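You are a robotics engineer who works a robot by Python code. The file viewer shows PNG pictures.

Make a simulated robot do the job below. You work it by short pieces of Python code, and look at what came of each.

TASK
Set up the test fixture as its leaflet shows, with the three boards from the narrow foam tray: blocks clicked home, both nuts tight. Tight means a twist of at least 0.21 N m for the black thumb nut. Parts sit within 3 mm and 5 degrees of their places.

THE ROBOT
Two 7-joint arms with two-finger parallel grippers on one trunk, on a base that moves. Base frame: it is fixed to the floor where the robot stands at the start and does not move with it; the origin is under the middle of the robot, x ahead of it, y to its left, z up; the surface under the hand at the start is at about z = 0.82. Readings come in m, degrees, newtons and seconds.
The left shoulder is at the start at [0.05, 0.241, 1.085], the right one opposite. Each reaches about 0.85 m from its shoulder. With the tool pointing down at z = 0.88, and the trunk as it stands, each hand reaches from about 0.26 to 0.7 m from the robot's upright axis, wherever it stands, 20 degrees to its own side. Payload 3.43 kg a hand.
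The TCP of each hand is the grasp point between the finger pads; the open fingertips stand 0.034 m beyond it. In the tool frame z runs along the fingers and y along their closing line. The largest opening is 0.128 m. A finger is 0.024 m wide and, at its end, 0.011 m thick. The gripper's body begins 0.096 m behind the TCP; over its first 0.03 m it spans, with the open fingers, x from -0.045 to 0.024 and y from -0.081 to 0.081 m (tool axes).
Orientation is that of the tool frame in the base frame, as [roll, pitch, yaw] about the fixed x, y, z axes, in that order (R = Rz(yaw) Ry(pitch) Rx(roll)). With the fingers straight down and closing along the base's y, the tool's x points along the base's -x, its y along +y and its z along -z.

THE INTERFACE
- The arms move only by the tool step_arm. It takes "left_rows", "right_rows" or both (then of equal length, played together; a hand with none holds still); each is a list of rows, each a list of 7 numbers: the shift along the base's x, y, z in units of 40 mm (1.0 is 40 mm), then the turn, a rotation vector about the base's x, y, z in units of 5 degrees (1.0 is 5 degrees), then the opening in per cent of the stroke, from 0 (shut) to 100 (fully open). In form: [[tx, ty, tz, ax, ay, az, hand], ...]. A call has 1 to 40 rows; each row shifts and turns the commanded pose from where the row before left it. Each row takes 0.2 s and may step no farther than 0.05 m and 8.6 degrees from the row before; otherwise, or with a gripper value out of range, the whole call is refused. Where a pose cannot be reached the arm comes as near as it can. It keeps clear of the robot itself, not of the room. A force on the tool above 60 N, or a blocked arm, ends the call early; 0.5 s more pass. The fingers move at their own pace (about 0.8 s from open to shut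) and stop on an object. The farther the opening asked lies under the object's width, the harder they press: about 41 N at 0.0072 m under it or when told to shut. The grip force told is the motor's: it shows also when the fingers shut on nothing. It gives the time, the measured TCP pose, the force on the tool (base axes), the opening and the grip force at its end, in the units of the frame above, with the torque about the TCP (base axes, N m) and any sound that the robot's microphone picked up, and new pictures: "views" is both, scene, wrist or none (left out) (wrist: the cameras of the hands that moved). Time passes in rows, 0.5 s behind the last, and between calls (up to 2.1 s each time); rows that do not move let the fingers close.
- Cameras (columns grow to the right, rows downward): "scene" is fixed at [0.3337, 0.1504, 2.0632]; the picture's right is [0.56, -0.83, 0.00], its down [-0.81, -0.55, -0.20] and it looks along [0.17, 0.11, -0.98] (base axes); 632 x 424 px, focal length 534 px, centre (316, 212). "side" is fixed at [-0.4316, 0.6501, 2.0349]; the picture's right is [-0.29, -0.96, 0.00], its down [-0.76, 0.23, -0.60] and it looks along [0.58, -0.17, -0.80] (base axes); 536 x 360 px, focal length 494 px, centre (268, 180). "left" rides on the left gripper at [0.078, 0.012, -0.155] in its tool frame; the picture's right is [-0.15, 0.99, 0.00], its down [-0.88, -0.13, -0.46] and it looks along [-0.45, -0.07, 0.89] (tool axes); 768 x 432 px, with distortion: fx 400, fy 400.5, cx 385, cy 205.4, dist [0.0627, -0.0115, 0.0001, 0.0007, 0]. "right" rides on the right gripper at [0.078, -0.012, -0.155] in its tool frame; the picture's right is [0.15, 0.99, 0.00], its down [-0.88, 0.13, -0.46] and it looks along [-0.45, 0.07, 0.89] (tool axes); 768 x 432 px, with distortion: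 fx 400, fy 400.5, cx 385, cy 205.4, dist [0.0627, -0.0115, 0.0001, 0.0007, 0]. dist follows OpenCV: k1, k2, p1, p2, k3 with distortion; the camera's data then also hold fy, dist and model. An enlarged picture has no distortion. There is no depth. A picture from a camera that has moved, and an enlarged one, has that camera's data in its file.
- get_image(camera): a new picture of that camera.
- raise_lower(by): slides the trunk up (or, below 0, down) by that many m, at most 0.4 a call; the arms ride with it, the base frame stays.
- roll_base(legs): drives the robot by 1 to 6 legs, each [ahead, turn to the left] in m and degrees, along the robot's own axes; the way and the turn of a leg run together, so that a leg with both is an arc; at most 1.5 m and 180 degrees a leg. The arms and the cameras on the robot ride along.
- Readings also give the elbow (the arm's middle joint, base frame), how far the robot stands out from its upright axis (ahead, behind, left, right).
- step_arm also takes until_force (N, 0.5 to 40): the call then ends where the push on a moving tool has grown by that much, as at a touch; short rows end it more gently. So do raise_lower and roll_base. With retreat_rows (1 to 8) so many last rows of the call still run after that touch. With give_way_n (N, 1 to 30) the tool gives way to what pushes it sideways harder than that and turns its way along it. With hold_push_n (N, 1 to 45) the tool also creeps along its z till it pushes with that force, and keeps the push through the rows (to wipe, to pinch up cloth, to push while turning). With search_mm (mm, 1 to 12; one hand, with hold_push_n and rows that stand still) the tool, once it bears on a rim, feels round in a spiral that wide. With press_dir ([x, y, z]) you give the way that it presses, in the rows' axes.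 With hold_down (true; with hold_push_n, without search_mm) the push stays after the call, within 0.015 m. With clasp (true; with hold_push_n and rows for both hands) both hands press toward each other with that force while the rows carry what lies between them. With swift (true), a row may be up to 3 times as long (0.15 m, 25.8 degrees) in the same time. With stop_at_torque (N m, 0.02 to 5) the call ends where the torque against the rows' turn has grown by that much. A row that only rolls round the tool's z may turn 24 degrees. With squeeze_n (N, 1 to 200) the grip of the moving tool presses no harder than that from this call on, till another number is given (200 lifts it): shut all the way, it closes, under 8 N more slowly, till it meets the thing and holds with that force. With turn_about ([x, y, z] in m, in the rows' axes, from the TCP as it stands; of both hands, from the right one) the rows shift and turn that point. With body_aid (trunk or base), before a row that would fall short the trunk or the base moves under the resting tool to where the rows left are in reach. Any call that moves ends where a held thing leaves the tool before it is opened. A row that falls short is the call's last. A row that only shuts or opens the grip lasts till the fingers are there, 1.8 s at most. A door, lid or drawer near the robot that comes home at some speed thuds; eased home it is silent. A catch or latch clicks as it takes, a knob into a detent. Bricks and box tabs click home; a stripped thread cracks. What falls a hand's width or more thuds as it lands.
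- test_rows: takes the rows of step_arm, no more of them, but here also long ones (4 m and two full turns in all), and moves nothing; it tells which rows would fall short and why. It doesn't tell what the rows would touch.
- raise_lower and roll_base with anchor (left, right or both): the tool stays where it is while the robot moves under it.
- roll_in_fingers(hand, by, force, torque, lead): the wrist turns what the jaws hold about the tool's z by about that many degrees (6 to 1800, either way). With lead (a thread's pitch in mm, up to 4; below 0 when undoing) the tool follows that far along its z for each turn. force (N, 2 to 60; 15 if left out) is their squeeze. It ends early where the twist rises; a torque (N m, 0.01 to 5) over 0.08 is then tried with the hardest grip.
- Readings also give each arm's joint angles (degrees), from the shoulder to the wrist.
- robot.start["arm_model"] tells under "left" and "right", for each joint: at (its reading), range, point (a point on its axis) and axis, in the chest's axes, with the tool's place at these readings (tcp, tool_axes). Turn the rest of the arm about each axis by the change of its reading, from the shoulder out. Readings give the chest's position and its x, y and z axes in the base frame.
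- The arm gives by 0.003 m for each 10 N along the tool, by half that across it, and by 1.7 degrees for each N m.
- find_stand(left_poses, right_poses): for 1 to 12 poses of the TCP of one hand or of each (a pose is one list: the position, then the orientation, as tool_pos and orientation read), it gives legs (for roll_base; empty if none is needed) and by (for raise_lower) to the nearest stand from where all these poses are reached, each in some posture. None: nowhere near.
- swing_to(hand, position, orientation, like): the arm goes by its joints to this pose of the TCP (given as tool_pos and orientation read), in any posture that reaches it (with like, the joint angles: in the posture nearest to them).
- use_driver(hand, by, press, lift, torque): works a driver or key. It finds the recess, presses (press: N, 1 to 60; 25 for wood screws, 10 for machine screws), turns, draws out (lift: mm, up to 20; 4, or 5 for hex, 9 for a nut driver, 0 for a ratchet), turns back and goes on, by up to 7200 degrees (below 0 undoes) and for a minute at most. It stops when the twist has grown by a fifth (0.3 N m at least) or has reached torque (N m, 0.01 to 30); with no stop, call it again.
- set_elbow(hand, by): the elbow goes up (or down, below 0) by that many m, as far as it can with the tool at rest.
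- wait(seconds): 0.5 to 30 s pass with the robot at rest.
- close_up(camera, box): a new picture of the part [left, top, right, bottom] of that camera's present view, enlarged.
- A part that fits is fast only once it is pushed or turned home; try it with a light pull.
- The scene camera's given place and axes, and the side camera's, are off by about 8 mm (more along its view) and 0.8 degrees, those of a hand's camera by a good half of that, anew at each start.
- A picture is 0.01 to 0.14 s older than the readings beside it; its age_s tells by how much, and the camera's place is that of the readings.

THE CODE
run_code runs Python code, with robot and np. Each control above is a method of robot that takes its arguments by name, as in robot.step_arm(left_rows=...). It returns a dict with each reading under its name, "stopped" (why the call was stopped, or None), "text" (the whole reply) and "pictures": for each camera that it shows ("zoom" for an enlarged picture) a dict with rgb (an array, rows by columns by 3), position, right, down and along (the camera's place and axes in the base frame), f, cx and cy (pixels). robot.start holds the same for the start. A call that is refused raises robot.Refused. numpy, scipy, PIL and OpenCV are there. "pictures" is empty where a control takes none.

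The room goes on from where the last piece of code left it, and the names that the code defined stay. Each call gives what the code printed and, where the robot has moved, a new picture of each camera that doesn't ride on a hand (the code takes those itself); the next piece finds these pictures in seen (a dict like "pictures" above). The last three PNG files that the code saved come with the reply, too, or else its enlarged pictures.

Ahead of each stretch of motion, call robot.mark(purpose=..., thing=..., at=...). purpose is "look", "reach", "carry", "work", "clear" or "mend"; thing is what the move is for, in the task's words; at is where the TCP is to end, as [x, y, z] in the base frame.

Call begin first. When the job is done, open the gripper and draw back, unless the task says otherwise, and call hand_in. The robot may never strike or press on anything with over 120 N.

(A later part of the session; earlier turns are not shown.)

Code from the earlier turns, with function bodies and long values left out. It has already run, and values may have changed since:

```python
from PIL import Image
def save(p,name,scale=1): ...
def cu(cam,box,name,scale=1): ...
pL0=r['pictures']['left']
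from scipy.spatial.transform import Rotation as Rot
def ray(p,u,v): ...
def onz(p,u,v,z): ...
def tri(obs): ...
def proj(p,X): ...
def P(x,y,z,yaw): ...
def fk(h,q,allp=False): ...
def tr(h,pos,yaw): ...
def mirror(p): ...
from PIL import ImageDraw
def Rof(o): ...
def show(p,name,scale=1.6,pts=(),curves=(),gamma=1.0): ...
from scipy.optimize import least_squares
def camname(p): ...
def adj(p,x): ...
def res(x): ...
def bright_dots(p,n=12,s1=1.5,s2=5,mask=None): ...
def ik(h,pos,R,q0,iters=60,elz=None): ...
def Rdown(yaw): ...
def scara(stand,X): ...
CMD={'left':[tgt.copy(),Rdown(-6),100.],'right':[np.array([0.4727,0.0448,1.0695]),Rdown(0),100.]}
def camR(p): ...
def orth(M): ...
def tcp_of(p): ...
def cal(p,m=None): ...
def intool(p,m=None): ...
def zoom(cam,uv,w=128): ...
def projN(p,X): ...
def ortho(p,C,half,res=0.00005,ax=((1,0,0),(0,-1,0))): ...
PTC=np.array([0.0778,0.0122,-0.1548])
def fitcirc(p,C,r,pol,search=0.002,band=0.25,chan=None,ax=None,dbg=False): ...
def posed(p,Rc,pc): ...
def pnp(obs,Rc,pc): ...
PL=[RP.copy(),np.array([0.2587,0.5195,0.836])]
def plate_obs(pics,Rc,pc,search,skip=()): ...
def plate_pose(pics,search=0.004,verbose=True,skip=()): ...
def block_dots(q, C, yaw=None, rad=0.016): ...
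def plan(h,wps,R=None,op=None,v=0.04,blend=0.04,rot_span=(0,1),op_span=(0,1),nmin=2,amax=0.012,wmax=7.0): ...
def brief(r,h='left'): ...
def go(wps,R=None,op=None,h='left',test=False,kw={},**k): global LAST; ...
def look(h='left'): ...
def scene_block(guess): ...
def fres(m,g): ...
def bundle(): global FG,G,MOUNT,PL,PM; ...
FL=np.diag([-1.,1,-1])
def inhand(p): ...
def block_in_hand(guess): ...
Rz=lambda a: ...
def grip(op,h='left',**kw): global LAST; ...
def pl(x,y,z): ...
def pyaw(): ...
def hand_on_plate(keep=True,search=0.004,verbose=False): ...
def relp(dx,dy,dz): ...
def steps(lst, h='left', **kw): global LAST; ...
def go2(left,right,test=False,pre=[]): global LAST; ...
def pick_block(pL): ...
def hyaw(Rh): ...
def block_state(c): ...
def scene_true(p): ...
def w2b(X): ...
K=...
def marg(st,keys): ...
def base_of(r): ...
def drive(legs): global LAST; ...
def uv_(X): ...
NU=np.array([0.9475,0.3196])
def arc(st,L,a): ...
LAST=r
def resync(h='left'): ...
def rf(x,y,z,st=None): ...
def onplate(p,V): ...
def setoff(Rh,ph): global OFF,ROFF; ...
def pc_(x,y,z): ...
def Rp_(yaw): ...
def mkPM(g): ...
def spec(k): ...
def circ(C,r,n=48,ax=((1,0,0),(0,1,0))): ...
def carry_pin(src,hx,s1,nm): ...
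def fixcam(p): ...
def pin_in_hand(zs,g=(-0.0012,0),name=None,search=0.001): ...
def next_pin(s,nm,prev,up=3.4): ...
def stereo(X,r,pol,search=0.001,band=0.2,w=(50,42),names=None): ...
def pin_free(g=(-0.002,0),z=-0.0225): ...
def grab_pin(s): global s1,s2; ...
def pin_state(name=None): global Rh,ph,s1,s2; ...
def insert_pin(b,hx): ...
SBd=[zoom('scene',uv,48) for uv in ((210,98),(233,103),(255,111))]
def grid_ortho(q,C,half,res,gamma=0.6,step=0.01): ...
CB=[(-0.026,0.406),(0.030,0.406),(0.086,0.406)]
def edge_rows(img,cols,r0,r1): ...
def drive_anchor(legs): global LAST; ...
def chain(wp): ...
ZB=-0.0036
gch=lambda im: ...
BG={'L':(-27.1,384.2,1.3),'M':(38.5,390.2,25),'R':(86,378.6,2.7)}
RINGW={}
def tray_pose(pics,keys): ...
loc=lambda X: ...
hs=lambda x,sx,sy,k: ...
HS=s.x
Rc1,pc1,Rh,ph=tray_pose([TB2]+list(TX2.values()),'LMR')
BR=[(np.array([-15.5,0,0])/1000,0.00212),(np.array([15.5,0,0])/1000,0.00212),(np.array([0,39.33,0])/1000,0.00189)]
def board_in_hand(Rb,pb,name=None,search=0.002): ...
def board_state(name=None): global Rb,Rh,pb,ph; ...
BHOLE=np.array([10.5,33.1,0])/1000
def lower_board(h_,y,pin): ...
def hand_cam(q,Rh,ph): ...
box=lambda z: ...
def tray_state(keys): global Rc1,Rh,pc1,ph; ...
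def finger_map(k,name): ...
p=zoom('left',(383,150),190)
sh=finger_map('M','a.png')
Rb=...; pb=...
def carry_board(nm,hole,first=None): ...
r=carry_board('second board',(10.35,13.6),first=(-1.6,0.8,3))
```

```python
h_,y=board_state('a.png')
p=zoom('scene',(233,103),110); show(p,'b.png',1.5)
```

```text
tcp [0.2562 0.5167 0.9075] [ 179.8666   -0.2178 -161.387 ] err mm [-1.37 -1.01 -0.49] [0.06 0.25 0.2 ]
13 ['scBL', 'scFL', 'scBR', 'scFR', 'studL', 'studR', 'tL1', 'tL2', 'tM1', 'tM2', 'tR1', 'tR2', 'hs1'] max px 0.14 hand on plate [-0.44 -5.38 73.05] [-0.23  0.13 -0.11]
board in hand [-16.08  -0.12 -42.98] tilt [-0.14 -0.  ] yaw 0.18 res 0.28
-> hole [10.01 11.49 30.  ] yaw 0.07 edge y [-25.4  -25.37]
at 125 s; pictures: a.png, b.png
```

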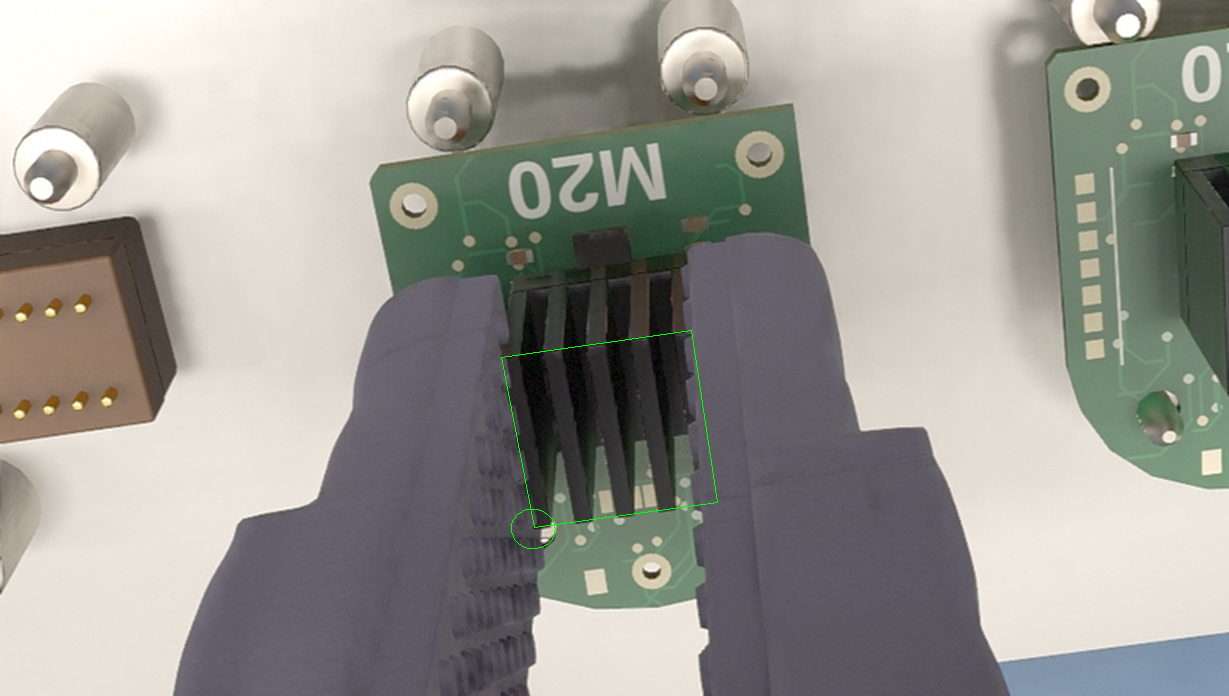

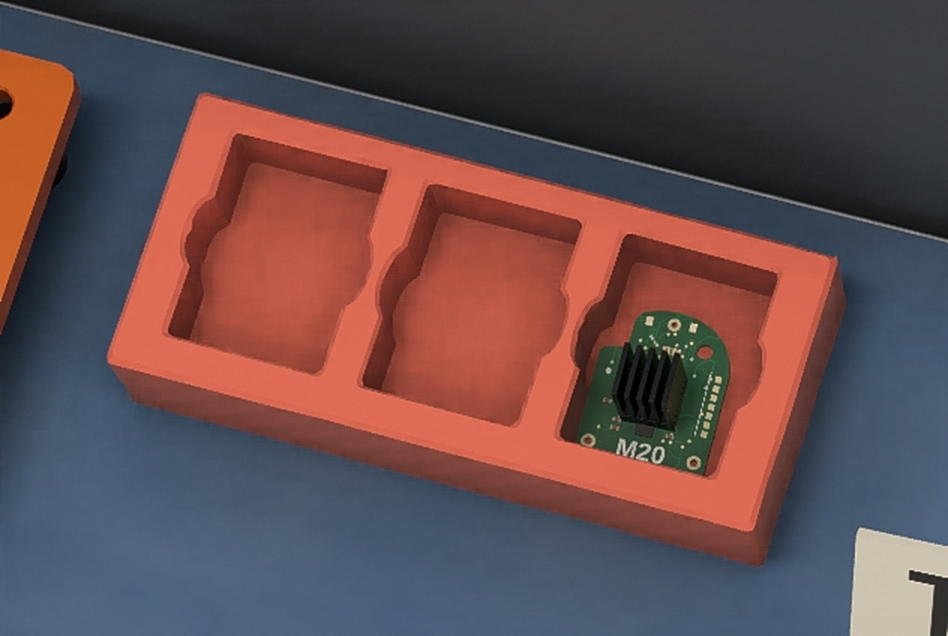

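```python
def lower_board(h_,y,pin):
    dx,dy=pin[0]-h_[0],pin[1]-h_[1]; assert np.hypot(dx,dy)<3.5
    if np.hypot(dx,dy)>0.8 or abs(y)>0.8:
        dz=27.6-h_[2]; r=steps([(dx*.5,dy*.5,dz*.5,-y*.5),(dx*.35,dy*.35,dz*.5,-y*.5)]); h_,y=board_state(); dx,dy=pin[0]-h_[0],pin[1]-h_[1]
    if np.hypot(dx,dy)>0.9: return h_,y
    n=7; r=steps([(dx*.8,dy*.8,-1,0)]+[(0,0,-(h_[2]-17.6-0.3)/n,0)]*n,until_force=5)
    return board_state('a.png')
h_,y=lower_board(h_,y,(10.3,13.5))
```

```text
t 125.7 stopped None pos [0.2606, 0.5182, 0.9066] [179.9, -0.2, -161.4] F [0.4, -0.4, -0.4] T [0.01, 0.0, 0.02] w 0.0152 gf 18.7 q [85.7, 139.0, -73.1, 140.6, 102.9, -96.5, 24.2] chest [0.1099, 0.0611, 1.083]
{"left joints allow a turn about the tool's z of": [190.0, -150.0], 'stops so far': 1}
tcp [0.2593 0.518  0.9059] [ 179.869    -0.169  -161.4094] err mm [ 0.06 -0.02  0.38] [0.07 0.2  0.25]
13 ['scBL', 'scFL', 'scBR', 'scFR', 'studL', 'studR', 'tL1', 'tL2', 'tM1', 'tM2', 'tR1', 'tR2', 'hs1'] max px 0.13 hand on plate [-0.23 -2.47 71.47] [-0.16  0.16 -0.08]
board in hand [-16.08  -0.12 -42.98] tilt [-0.14  0.  ] yaw 0.17 res 0.27
-> hole [10.18 14.44 28.44] yaw 0.09 edge y [-22.45 -22.41]
at 126 s; pictures: scene, side, 711_zoom.png, 712_zoom.png, 713_zoom.png
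```

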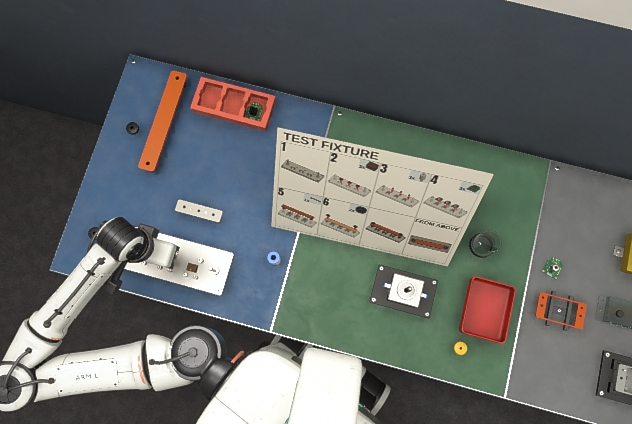

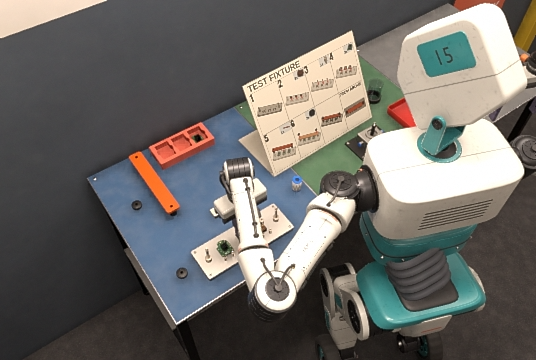

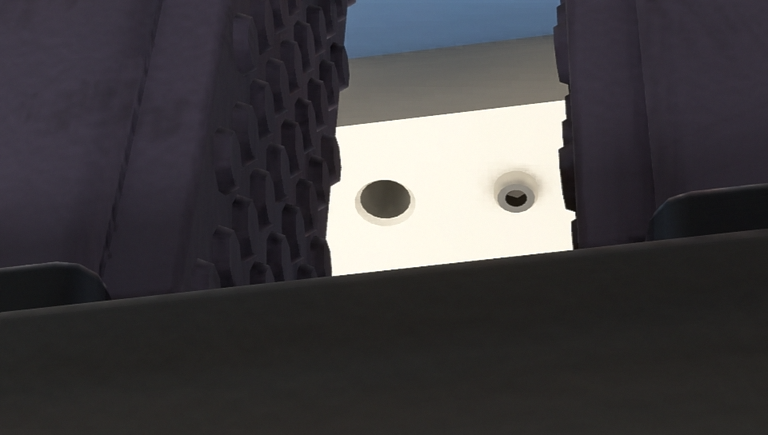

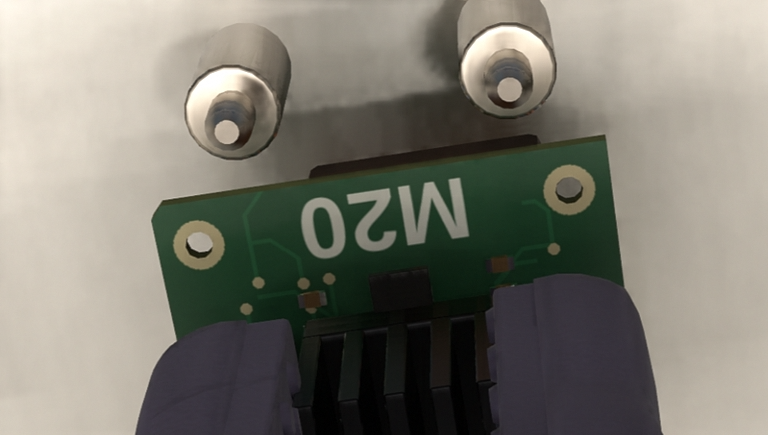

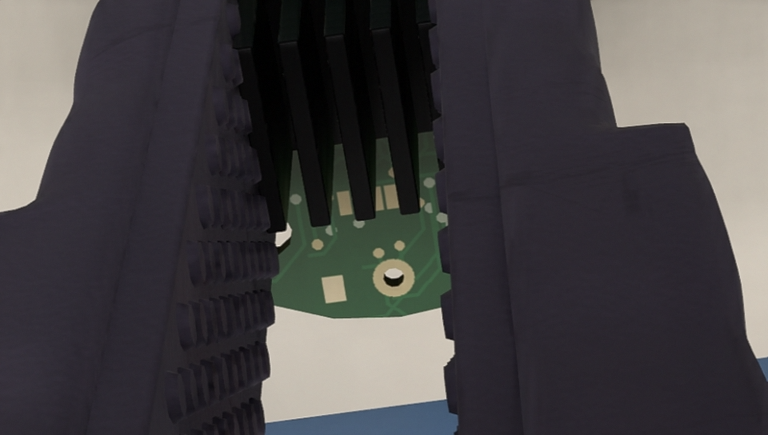

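```python
n=7; r=steps([(0.1,-0.55,-1,0)]+[(0,0,-(h_[2]-17.6-0.6)/n,0)]*n,until_force=5)
h_,y=board_state('a.png')
```

```text
t 127.6 stopped None pos [0.259, 0.5189, 0.896] [179.9, -0.1, -161.5] F [0.0, 0.4, 3.4] T [-0.04, -0.02, 0.0] w 0.0152 gf 19.1 q [85.5, 139.4, -75.8, 141.2, 100.9, -94.5, 24.0] chest [0.1098, 0.061, 1.083]
{"left joints allow a turn about the tool's z of": [190.0, -150.0], 'stops so far': 1}
tcp [0.2596 0.5178 0.8956] [ 179.8957   -0.0979 -161.4451] err mm [ 0.86 -0.01  1.32] [0.07 0.13 0.21]
12 ['scBL', 'scFL', 'scBR', 'scFR', 'studL', 'studR', 'tL1', 'tL2', 'tM1', 'tM2', 'tR1', 'tR2'] max px 0.21 hand on plate [-0.07 -2.8  60.6 ] [-0.1   0.17 -0.09]
board in hand [-16.08  -0.11 -42.98] tilt [-0.14 -0.  ] yaw 0.16 res 0.29
-> hole [10.35 14.16 17.58] yaw 0.07 edge y [-22.73 -22.7 ]
at 128 s; pictures: scene, side, a.png
```

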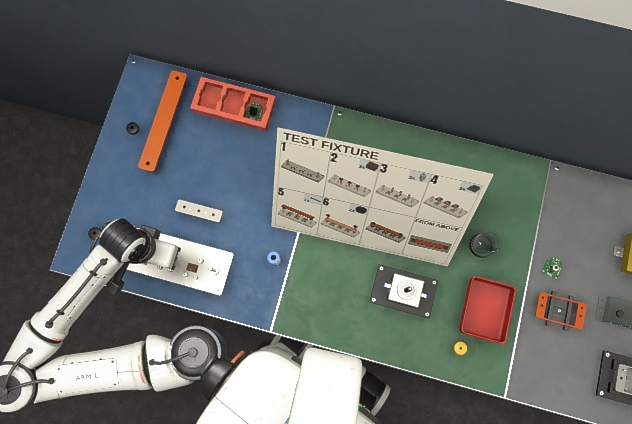

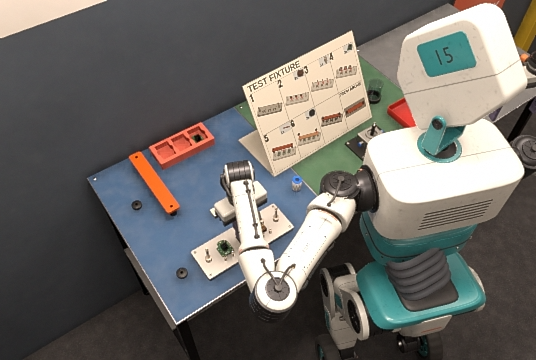

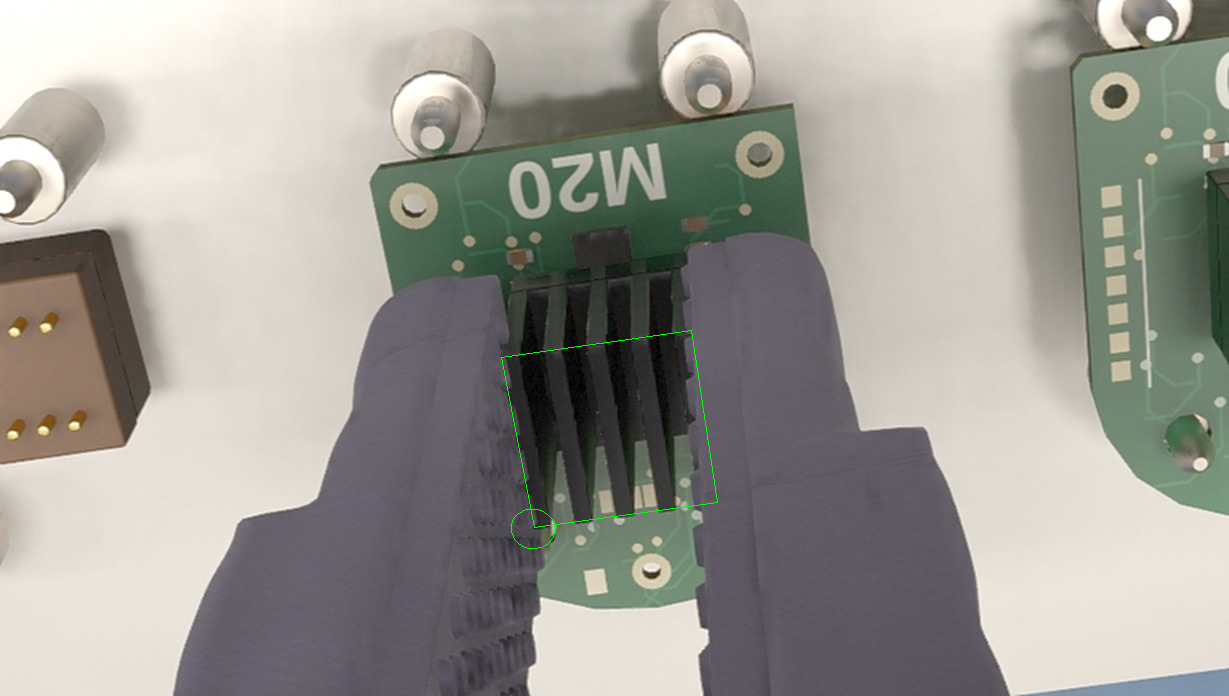

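```python
r=steps([(0,-0.6,0.8,0)],until_force=5)
h_,y=board_state()
robot.mark(purpose='clear',thing='second board',at=list(map(float,CMD['left'][0])))
r=grip(17)
h_,y=board_state('a.png')
```

```text
t 128.1 stopped None pos [0.2591, 0.519, 0.896] [179.9, -0.2, -161.4] F [-0.7, -0.4, 0.0] T [0.01, 0.02, 0.03] w 0.0152 gf 18.7 q [85.5, 139.4, -75.7, 141.2, 100.9, -94.6, 24.0] chest [0.1099, 0.0611, 1.0829]
{"left joints allow a turn about the tool's z of": [190.0, -150.0], 'stops so far': 1}
tcp [0.2597 0.5178 0.8957] [ 179.9198   -0.1141 -161.4335] err mm [1.51 0.23 0.6 ] [0.04 0.13 0.22]
12 ['scBL', 'scFL', 'scBR', 'scFR', 'studL', 'studR', 'tL1', 'tL2', 'tM1', 'tM2', 'tR1', 'tR2'] max px 0.22 hand on plate [-0.09 -2.76 60.61] [-0.11  0.14 -0.09]
board in hand [-16.08  -0.11 -42.98] tilt [-0.15 -0.  ] yaw 0.16 res 0.29
-> hole [10.35 14.18 17.6 ] yaw 0.07 edge y [-22.7  -22.67]
t 129.1 stopped None pos [0.2591, 0.519, 0.896] [179.9, -0.1, -162.0] F [0.6, -0.2, -0.4] T [0.01, 0.02, -0.01] w 0.0242 gf 0.0 q [85.5, 139.4, -75.7, 141.2, 100.9, -94.6, 23.5] chest [0.1099, 0.0611, 1.083]
{'left_mean force': [-0.23, 0.13, 0.34], 'right_mean force': [0.04, 0.02, -0.26], "left joints allow a turn about the tool's z of": [190.0, -150.0], 'stops so far': 1}
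tcp [0.2596 0.5178 0.8966] [ 179.9378   -0.1653 -161.9887] err mm [1.42 0.19 1.44] [ 0.01  0.18 -0.33]
12 ['scBL', 'scFL', 'scBR', 'scFR', 'studL', 'studR', 'tL1', 'tL2', 'tM1', 'tM2', 'tR1', 'tR2'] max px 0.19 hand on plate [-0.1  -2.72 60.63] [-0.14  0.17 -0.63]
board in hand [-16.21  -0.07 -43.01] tilt [-0.2  -0.03] yaw 0.05 res 0.40
-> hole [10.49 13.96 17.61] yaw -0.57 edge y [-22.67 -22.91]
at 129 s; pictures: scene, side, a.png
```

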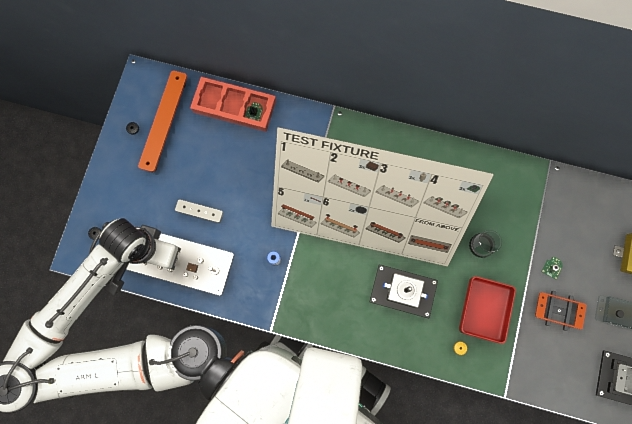

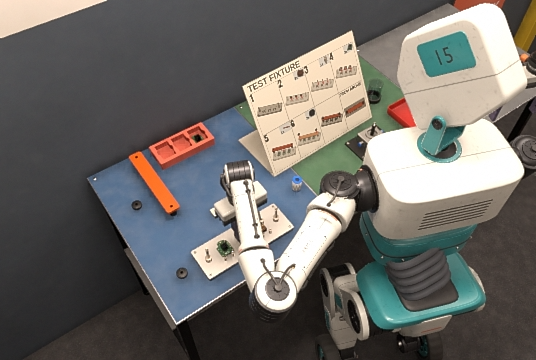

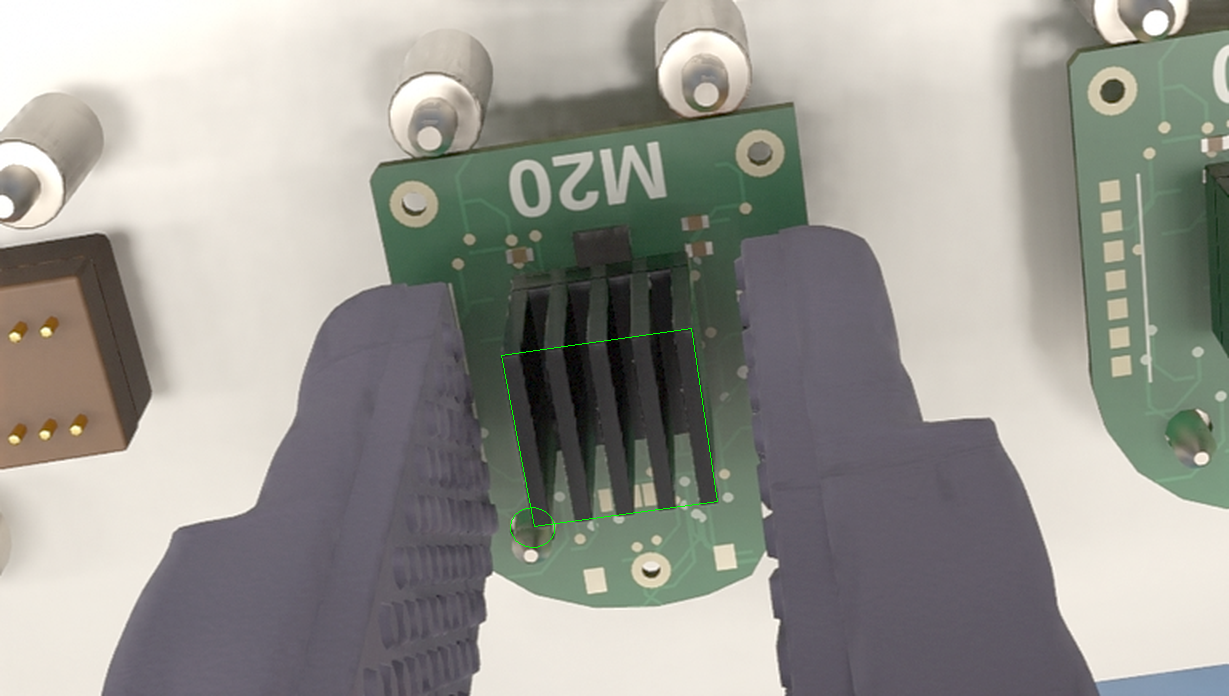

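```python
for i in (0,1): RINGW.pop(('M',i))
robot.mark(purpose='reach',thing='third board',at=list(map(float,pl(84,395.2,40.5))))
here=CMD['left'][0]; OFF=np.array([0.0004,-0.0006,0.0003])
wps=[here+[0,0,0.032],pc_(45,335,90),pc_(84.2,395.2,82),pc_(84.2,395.2,56)]
kw_=dict(R=Rp_(92.4),op=15.6,rot_span=(0.12,0.88),op_span=(0.3,0.31),blend=[0.012,0.05,0.014],v=0.035,amax=0.008)
rows,end=plan('left',wps,**kw_); P_=here.copy(); R_=CMD['left'][1]; out=[]
for w in rows:
    P_=P_+np.array(w[:3])*.04; R_=Rot.from_rotvec(np.array(w[3:6])*5,degrees=True).as_matrix()@R_; out.append(np.round(PL[0].T@(P_+R_@PTC-PL[1])*1000)[:2])
print([tuple(map(int,x)) for x in out])
r=go(wps,**kw_)
```

```text
[(-13, -82), (-13, -82), (-13, -80), (-10, -61), (0, -36), (13, -11), (25, 16), (38, 44), (51, 73), (62, 104), (74, 135), (84, 167), (94, 200), (103, 233), (112, 268), (121, 302), (133, 335), (147, 364), (159, 381), (162, 386), (162, 386), (162, 386)]
t 134.0 stopped None pos [0.663, 0.5655, 0.8906] [-180.0, 0.2, -69.1] F [-0.3, -0.3, -0.1] T [0.01, -0.01, 0.0] w 0.0213 gf 0.1 q [80.2, 55.5, -60.3, 54.4, 72.3, -104.2, 108.9] chest [0.1099, 0.0611, 1.0832]
{"left joints allow a turn about the tool's z of": [280.0, -60.0], 'stops so far': 1}
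at 134 s; pictures: scene, side
```

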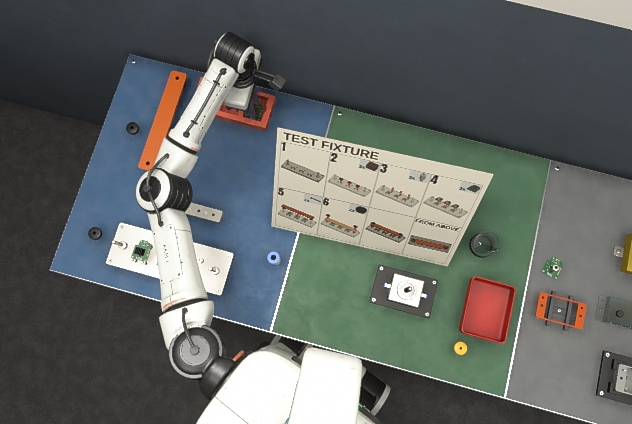

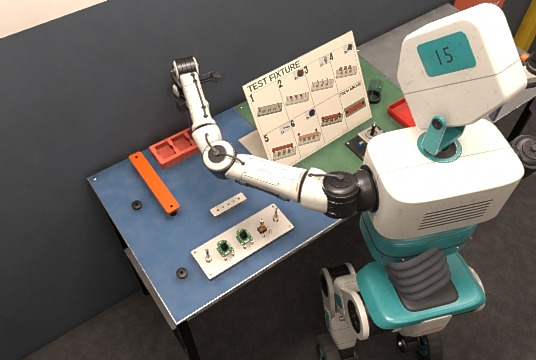

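```python
pL=look(); save(pL,'c.png',1.4)
TB3=zoom('left',(383,150),190); show(TB3,'b.png',1.5,gamma=0.6)
p=zoom('scene',(252,104),56); show(p,'a.png',1.7,gamma=0.6); TS3=p
```

```text
tcp [0.6636 0.566  0.8925] [179.9449   0.2713 -69.0512] err mm [0.61 0.5  1.59] [ 0.23  0.15 -0.09]
at 134 s; pictures: c.png, b.png, a.png
```

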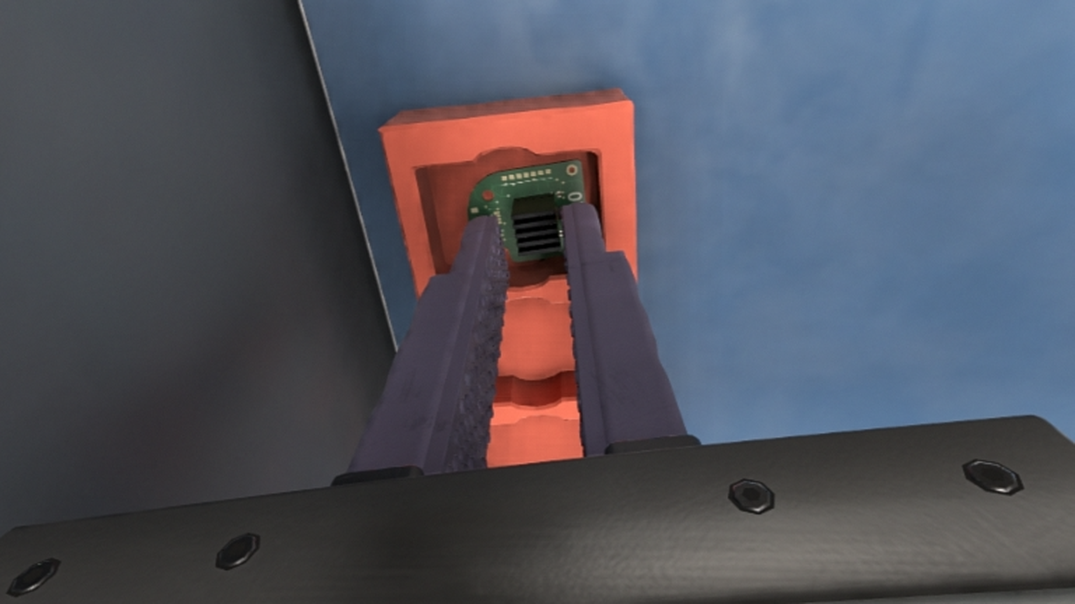

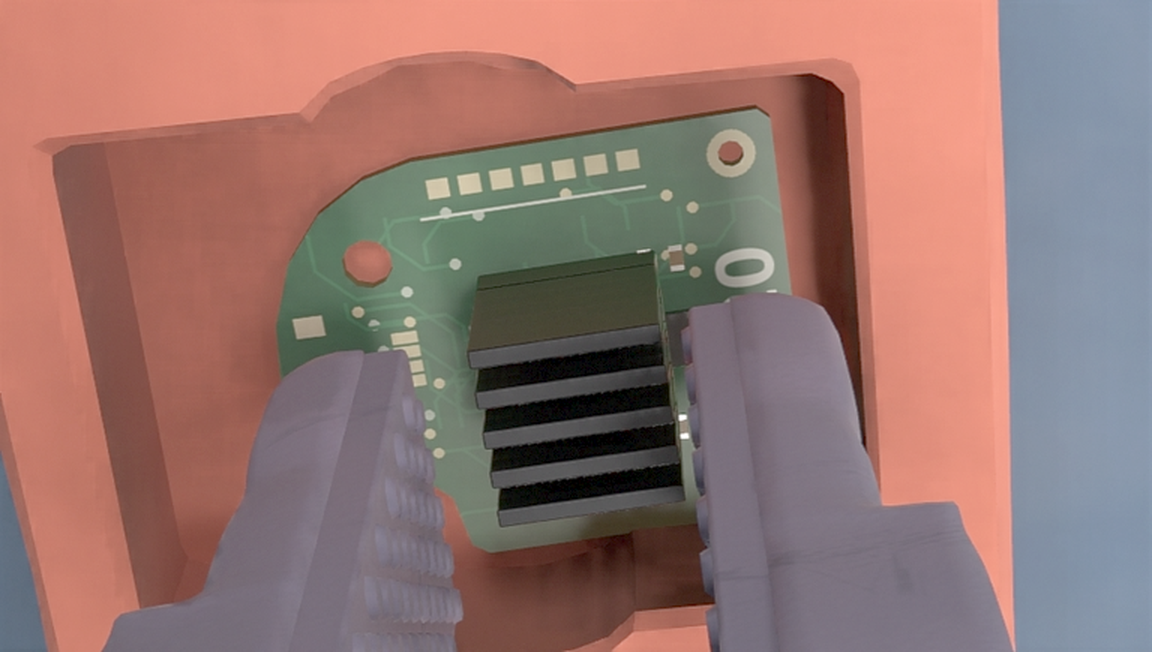

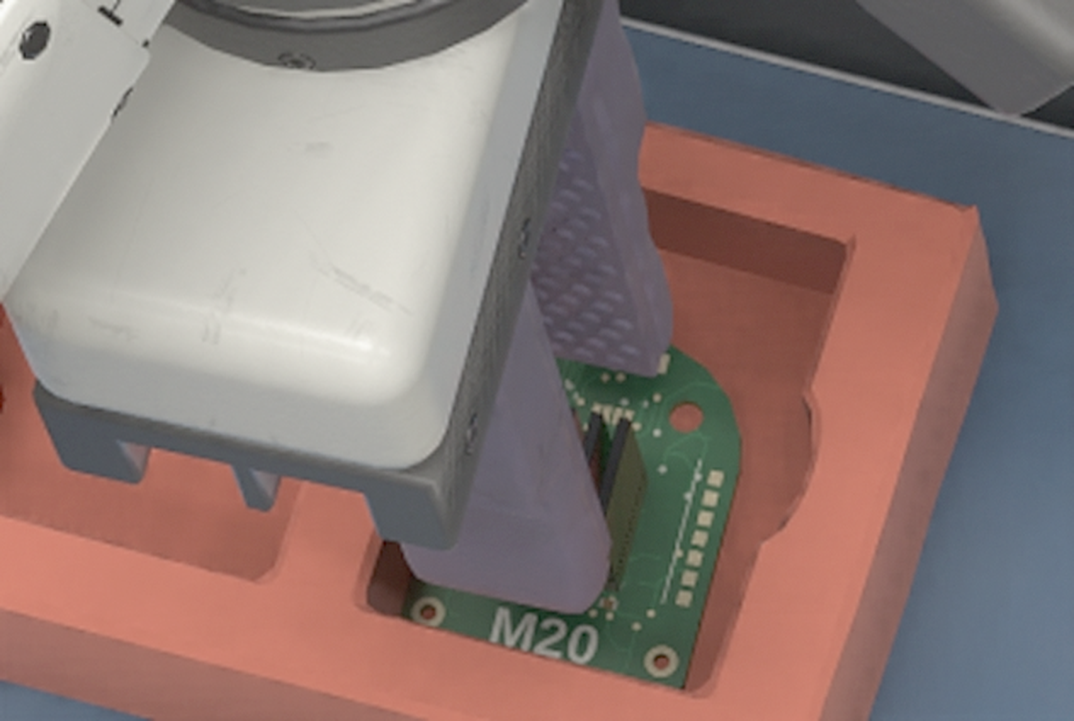

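```python
def pad_c(q,X,Rw,half=0.00135):
    for i in range(4):
        res=0.00005; g=ortho(q,X,half,res,(Rw[:,0],Rw[:,1]))[...,0].astype(float); n=g.shape[0]//2
        w=np.clip((g-np.percentile(g,30))/(np.percentile(g,85)-np.percentile(g,30)),0.25,0.75)-0.25; Y,X_=np.mgrid[-n:n+1,-n:n+1]
        X=X+Rw@np.array([(w*X_).sum(),(w*Y).sum(),0])/w.sum()*res
    return X
def board_frame(q,k):
    g=BG[k]; X0_=np.array([g[0],g[1],ZB*1000])/1000; a,b=[fitcirc(q,X0_+Rz(g[2])@X,r_,-1,search=0.001,chan=gch)['X'] for X,r_ in BR[:2]]
    return Rz(np.degrees(np.arctan2(*(b-a)[1::-1]))),(a+b)/2,np.linalg.norm(b-a)
allp=[]
Rc2,pc2,_,_=(None,)*4
for k,p_ in zip('LR',(SBd[0],SBd[2])):
    q=fixcam(p_); Rw,org,dd=board_frame(q,k); allp.append([Rw.T@(pad_c(q,org+Rw@[0.0163,0.009+0.0028*i,0],Rw)-org)*0.031/dd for i in range(7)]); print(dd,np.round(np.array(allp[-1])[:,:2].T*1000,2))
A=np.mean(allp,0); cf=np.polyfit(range(7),A[:,1],1); PADS=[np.array([A[:,0].mean(),A[:,1].mean()+0.0028*(i-3),0]) for i in range(7)]; print(cf)
def board_in_hand(Rb,pb,name=None,search=0.002):
    q0=inhand(pL0); p=zoom('left',projN(q0,pb+Rb@[0.011,0.017,0]),128); q=inhand(p)
    y0=np.arctan2(Rb[1,0],Rb[0,0]); mk=lambda x:Rot.from_rotvec([x[3],x[4],0]).as_matrix()@Rot.from_euler('z',y0+x[5]).as_matrix()
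    f=fitcirc(q,pb+Rb@BR[1][0],BR[1][1],-1,search=search,chan=gch); assert f['inl']>0.7; pb=f['X']-Rb@BR[1][0]
    ob=[(f['uv'],BR[1][0],0.2)]+[(projN(q,pad_c(q,pb+Rb@X,Rb)),X,0.5) for X in PADS]
    s=least_squares(lambda x:np.r_[np.concatenate([(projN(q,pb+x[:3]+mk(x)@X)-uv)/sg for uv,X,sg in ob]),np.degrees(x[3:5])/0.2],np.zeros(6),x_scale=0.001)
    Rb,pb=mk(s.x),pb+s.x[:3]
    print('board in hand',np.round(pb*1000,2),'tilt',np.round(np.degrees(s.x[3:5]),2),'yaw %.2f'%(np.degrees(y0+s.x[5])+90),'res %.2f'%np.abs(s.fun).max())
    if name:
        p=zoom('left',projN(q0,pb+Rb@[0.003,0.016,0]),190); q=inhand(p)
        top=np.array([[HS[0]+sx*HS[2],HS[1]+sy*HS[2],HS[3]] for sx,sy in ((1,1),(1,-1),(-1,-1),(-1,1),(1,1))])
        show(p,name,1.6,gamma=0.6,curves=[projN(q,pb+circ(BHOLE,0.00218)@Rb.T),projN(q,pb+top@Rb.T),projN(q,pb+np.array([[.018,-.00376,0],[0,-.00376,0]])@Rb.T)])
    return Rb,pb
t_,R_=tcp_of(pL); Rh=PL[0].T@R_@FL; ph=PL[0].T@(t_-PL[1]); orgR=np.array([BG['R'][0],BG['R'][1],-3.6])/1000; print(ph)
Rb,pb=board_in_hand(Rh.T@Rz(BG['R'][2]),Rh.T@(orgR-ph),'b.png',0.003)
Rh=Rz(BG['R'][2])@Rb.T; ph=orgR-Rh@pb; print(ph); sh=finger_map('R','a.png')
```

```text
0.03097615542093682 [[16.31 16.31 16.31 16.32 16.32 16.32 16.34]
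 [ 9.02 11.84 14.67 17.46 20.24 23.06 25.89]]
0.030992955428244165 [[16.29 16.3  16.29 16.3  16.31 16.31 16.29]
 [ 9.02 11.84 14.67 17.45 20.23 23.06 25.87]]
[0.0028 0.009 ]
[0.0832 0.3958 0.0573]
board in hand [ -0.79  16.59 -59.97] tilt [-0.01  0.  ] yaw -89.73 res 0.83
[0.0845 0.3953 0.0564]
sink top in hand [ -0.7184   0.6638 -40.6628] width 0.0213
at 134 s; pictures: b.png, a.png
```

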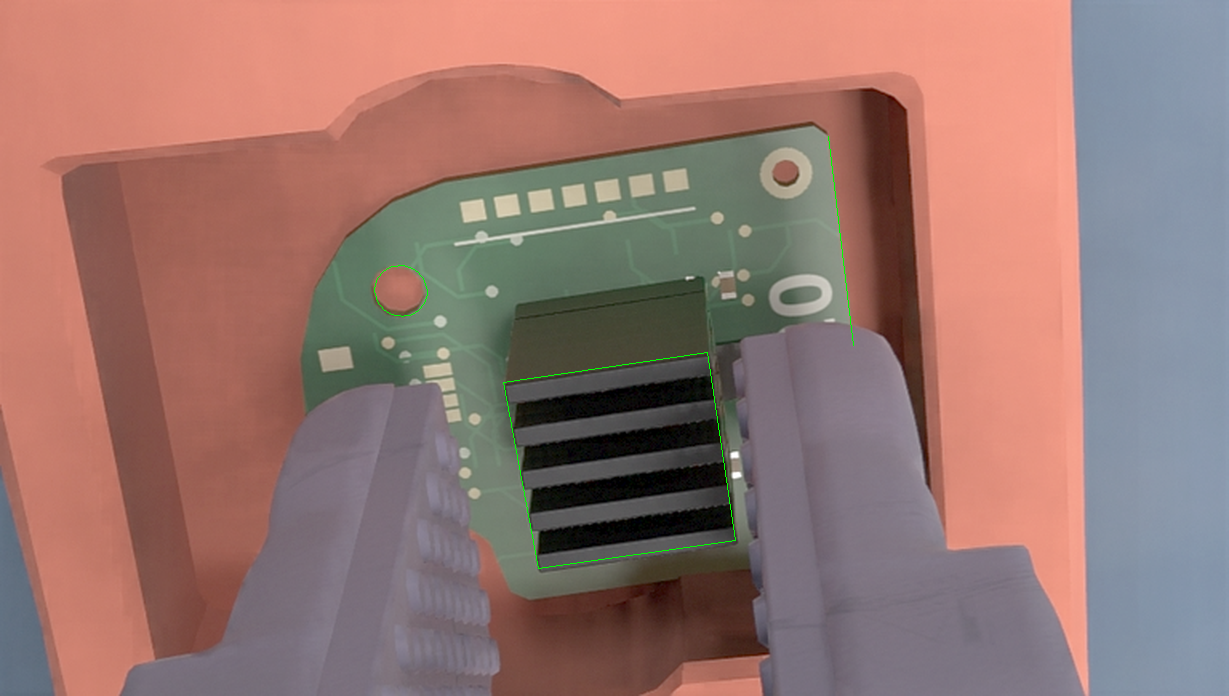

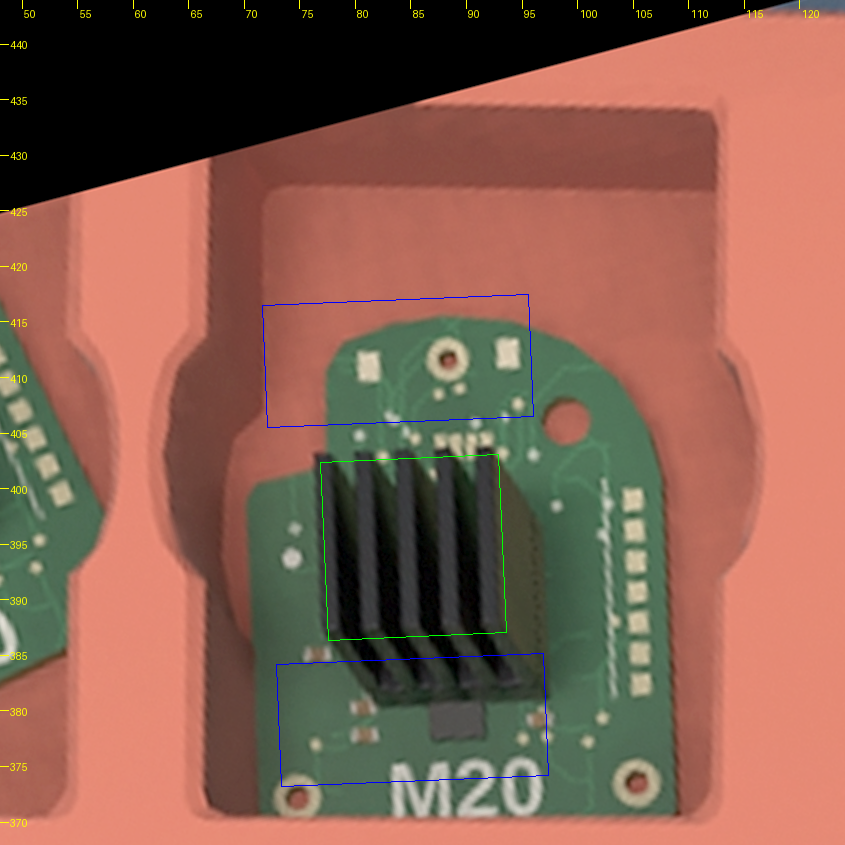

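```python
r=steps([(0,-0.3,-3.0,0.15)]+[(0,0,-3.2,0)]*4,until_force=4)
Rb,pb=board_in_hand(Rb,pb+[0,0,0.0158])
Rh=Rz(BG['R'][2])@Rb.T; ph=orgR-Rh@pb; print(ph); sh=finger_map('R','a.png'); zb_before=pb[2]
if r['stopped'] is None and abs(sh[1])<1.8:
    r=grip(0); assert 0.013<r['left_width']<0.017
    Rb,pb=board_in_hand(Rb,pb-[0,sh[1]/1000,0],'b.png')
st=base_of(LAST); K['sR']=(*pl(61.3,-3.6,0)[:2],0.897); K['pR']=(*K['pR'][:2],0.923); K['n2']=(*K['n2'][:2],0.885)
for L,a in ((-0.055,0),(-0.062,0),(-0.07,0),(-0.04,6),(-0.02,10),(0,15),(-0.09,-6)):
    s_=arc(st,L,a); print(L,a,' '.join('%s %.3f/%d'%(k,*scara(s_,K[k])) for k in ('sR','pR','pL','bar','barP','n1','n2')))
```

```text
t 135.3 stopped None pos [0.6631, 0.5648, 0.8765] [179.9, 0.2, -69.1] F [0.0, -0.2, 0.3] T [0.02, -0.02, -0.02] w 0.0213 gf 0.0 q [78.2, 55.8, -60.1, 54.8, 72.5, -102.4, 109.1] chest [0.1099, 0.0611, 1.0832]
{"left joints allow a turn about the tool's z of": [280.0, -60.0], 'stops so far': 1}
board in hand [ -0.73  16.41 -45.  ] tilt [-0.02  0.  ] yaw -89.73 res 0.96
[0.0846 0.3952 0.0414]
sink top in hand [ -0.6489   0.4912 -25.6958] width 0.0213
t 136.4 stopped None pos [0.6631, 0.5648, 0.8765] [179.9, 0.2, -69.1] F [0.1, -1.5, 0.8] T [0.0, 0.01, -0.01] w 0.0151 gf 19.9 q [78.2, 55.8, -60.1, 54.8, 72.5, -102.4, 109.1] chest [0.1099, 0.0611, 1.0832]
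{'left_mean force': [0.03, -0.01, -0.25], 'right_mean force': [-0.18, -0.07, 0.19], "left joints allow a turn about the tool's z of": [280.0, -60.0], 'stops so far': 1}
board in hand [ -0.9   15.76 -44.94] tilt [-0.02  0.  ] yaw -89.54 res 0.86
-0.055 0 sR 0.231/114 pR 0.226/102 pL 0.348/130 bar 0.587/67 barP 0.268/123 n1 0.409/129 n2 0.600/70
-0.062 0 sR 0.236/113 pR 0.232/100 pL 0.350/129 bar 0.592/65 barP 0.271/121 n1 0.410/128 n2 0.604/68
-0.07 0 sR 0.242/111 pR 0.239/99 pL 0.352/127 bar 0.597/63 barP 0.276/119 n1 0.412/126 n2 0.609/64
-0.04 6 sR 0.237/106 pR 0.234/93 pL 0.349/122 bar 0.593/59 barP 0.272/114 n1 0.409/121 n2 0.604/61
-0.02 10 sR 0.234/102 pR 0.231/90 pL 0.347/119 bar 0.590/56 barP 0.269/111 n1 0.407/118 n2 0.602/59
0 15 sR 0.234/96 pR 0.231/84 pL 0.346/114 bar 0.590/51 barP 0.269/106 n1 0.406/113 n2 0.601/54
-0.09 -6 sR 0.239/118 pR 0.235/106 pL 0.352/134 bar 0.595/70 barP 0.274/127 n1 0.413/133 n2 0.607/71
at 136 s; pictures: scene, side, a.png, b.png
```

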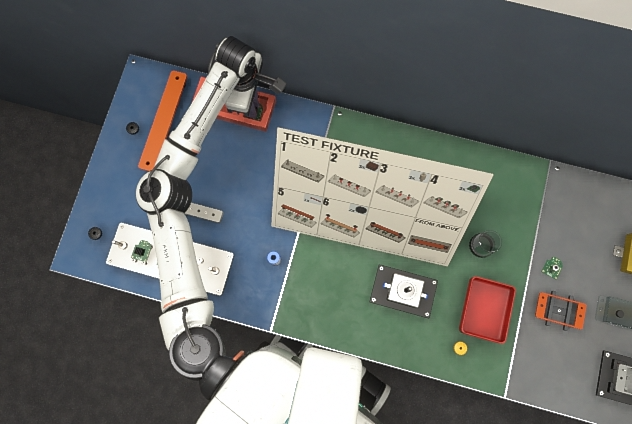

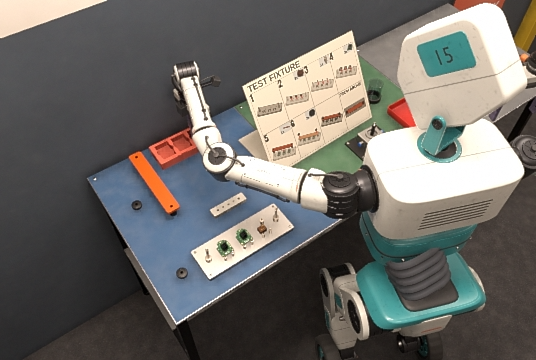

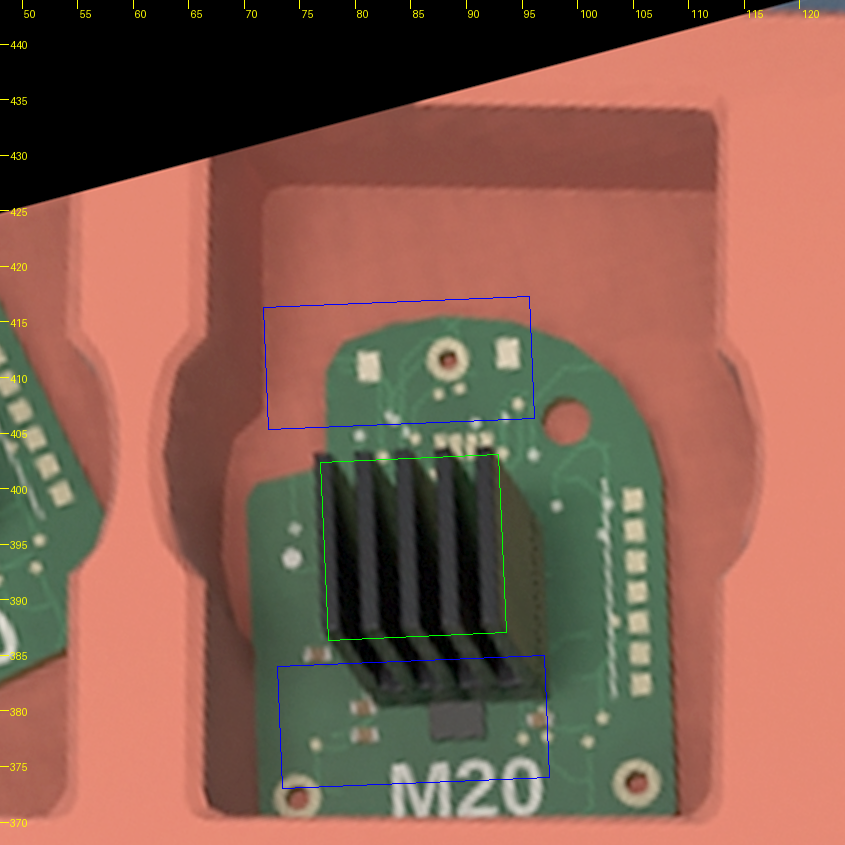

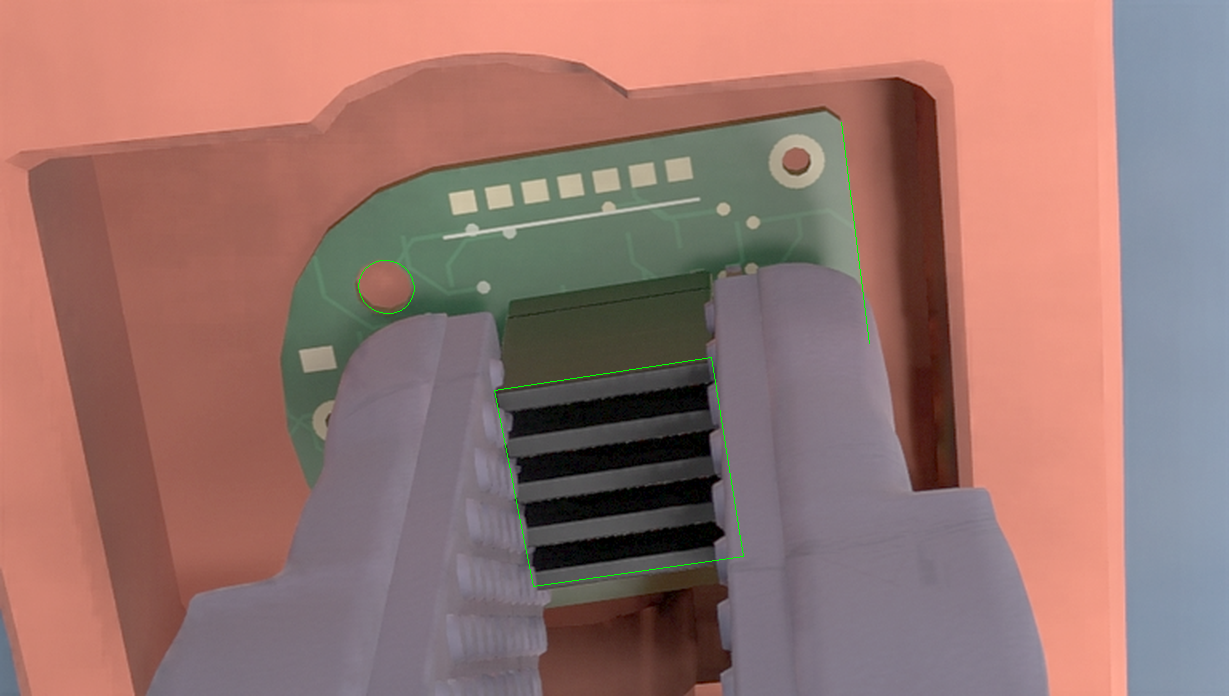

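```python
for L,a in ((0,16),(0.02,20),(0.02,21),(0.025,22)):
    s_=arc(st,L,a); print(L,a,s_[:2]@NU,' '.join('%s %.3f/%d'%(k,*scara(s_,K[k])) for k in ('sR','pR','pL','bar','barP','n1','n2')))
yb=np.degrees(np.arctan2(Rb[1,0],Rb[0,0]))+90
hp=np.array([72.6,13.5,17.6])-Rz(90-yb)@(pb+Rb@BHOLE)*1000; print('hand at place',hp,yb)
robot.mark(purpose='carry',thing='third board',at=list(map(float,pl(*hp))))
h1=relp(2,0.5,3)
r=go([h1,h1+[0,0,0.042],pc_(52,320,92),pc_(55,160,92)],R=Rp_(-yb),rot_span=(0.3,0.9),blend=[0.002,0.016,0.05],v=0.033,amax=0.007)
if r:
    r=drive_anchor([[0.02,20.5]]); st=base_of(LAST); print(' '.join('%s %.3f/%d'%(k,*scara(st,K[k])) for k in ('sR','pR','pL','bar','barP','n1','n2')))
    pL=look(); save(pL,'a.png',1.4)
```

```text
0 16 0.12199444000000001 sR 0.238/95 pR 0.235/82 pL 0.348/112 bar 0.593/48 barP 0.271/104 n1 0.407/111 n2 0.604/51
0.02 20 0.1415171740817233 sR 0.235/91 pR 0.232/78 pL 0.345/108 bar 0.590/45 barP 0.269/100 n1 0.405/108 n2 0.601/49
0.02 21 0.14153978216323243 sR 0.238/89 pR 0.236/77 pL 0.347/106 bar 0.594/43 barP 0.271/98 n1 0.407/106 n2 0.604/46
0.025 22 0.14645185705963382 sR 0.238/88 pR 0.235/76 pL 0.347/106 bar 0.593/42 barP 0.271/97 n1 0.406/105 n2 0.603/45
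hand at place [61.3262 -3.8347 62.5318] -89.53547462519063
t 139.5 stopped None pos [0.4297, 0.5169, 0.9264] [179.8, 0.1, -71.7] F [0.0, 0.2, 0.3] T [-0.01, 0.0, -0.04] w 0.0151 gf 19.6 q [71.1, 101.0, -57.8, 118.2, 99.7, -100.5, 130.2] chest [0.1099, 0.0604, 1.0811]
{"left joints allow a turn about the tool's z of": [300.0, -40.0], 'stops so far': 1}
t 143.6 stopped None pos [0.4291, 0.5183, 0.9256] [-179.8, -0.1, -71.5] F [0.0, 0.0, -0.4] T [0.0, 0.03, 0.02] w 0.0151 gf 20.0 q [76.8, 64.0, -58.6, 107.0, 90.1, -110.1, 132.1] chest [0.1291, 0.0626, 1.0833]
{'stops so far': 1}
[ 0.1312  0.0631 17.6   ]
sR 0.234/92 pR 0.231/80 pL 0.347/109 bar 0.590/46 barP 0.269/101 n1 0.408/108 n2 0.602/49
tcp [0.4303 0.5181 0.9267] [-179.8682   -0.0565  -71.5394] err mm [-0.45  0.09 -0.22] [-0.01 -0.14  0.28]
at 144 s; pictures: scene, side, a.png
```

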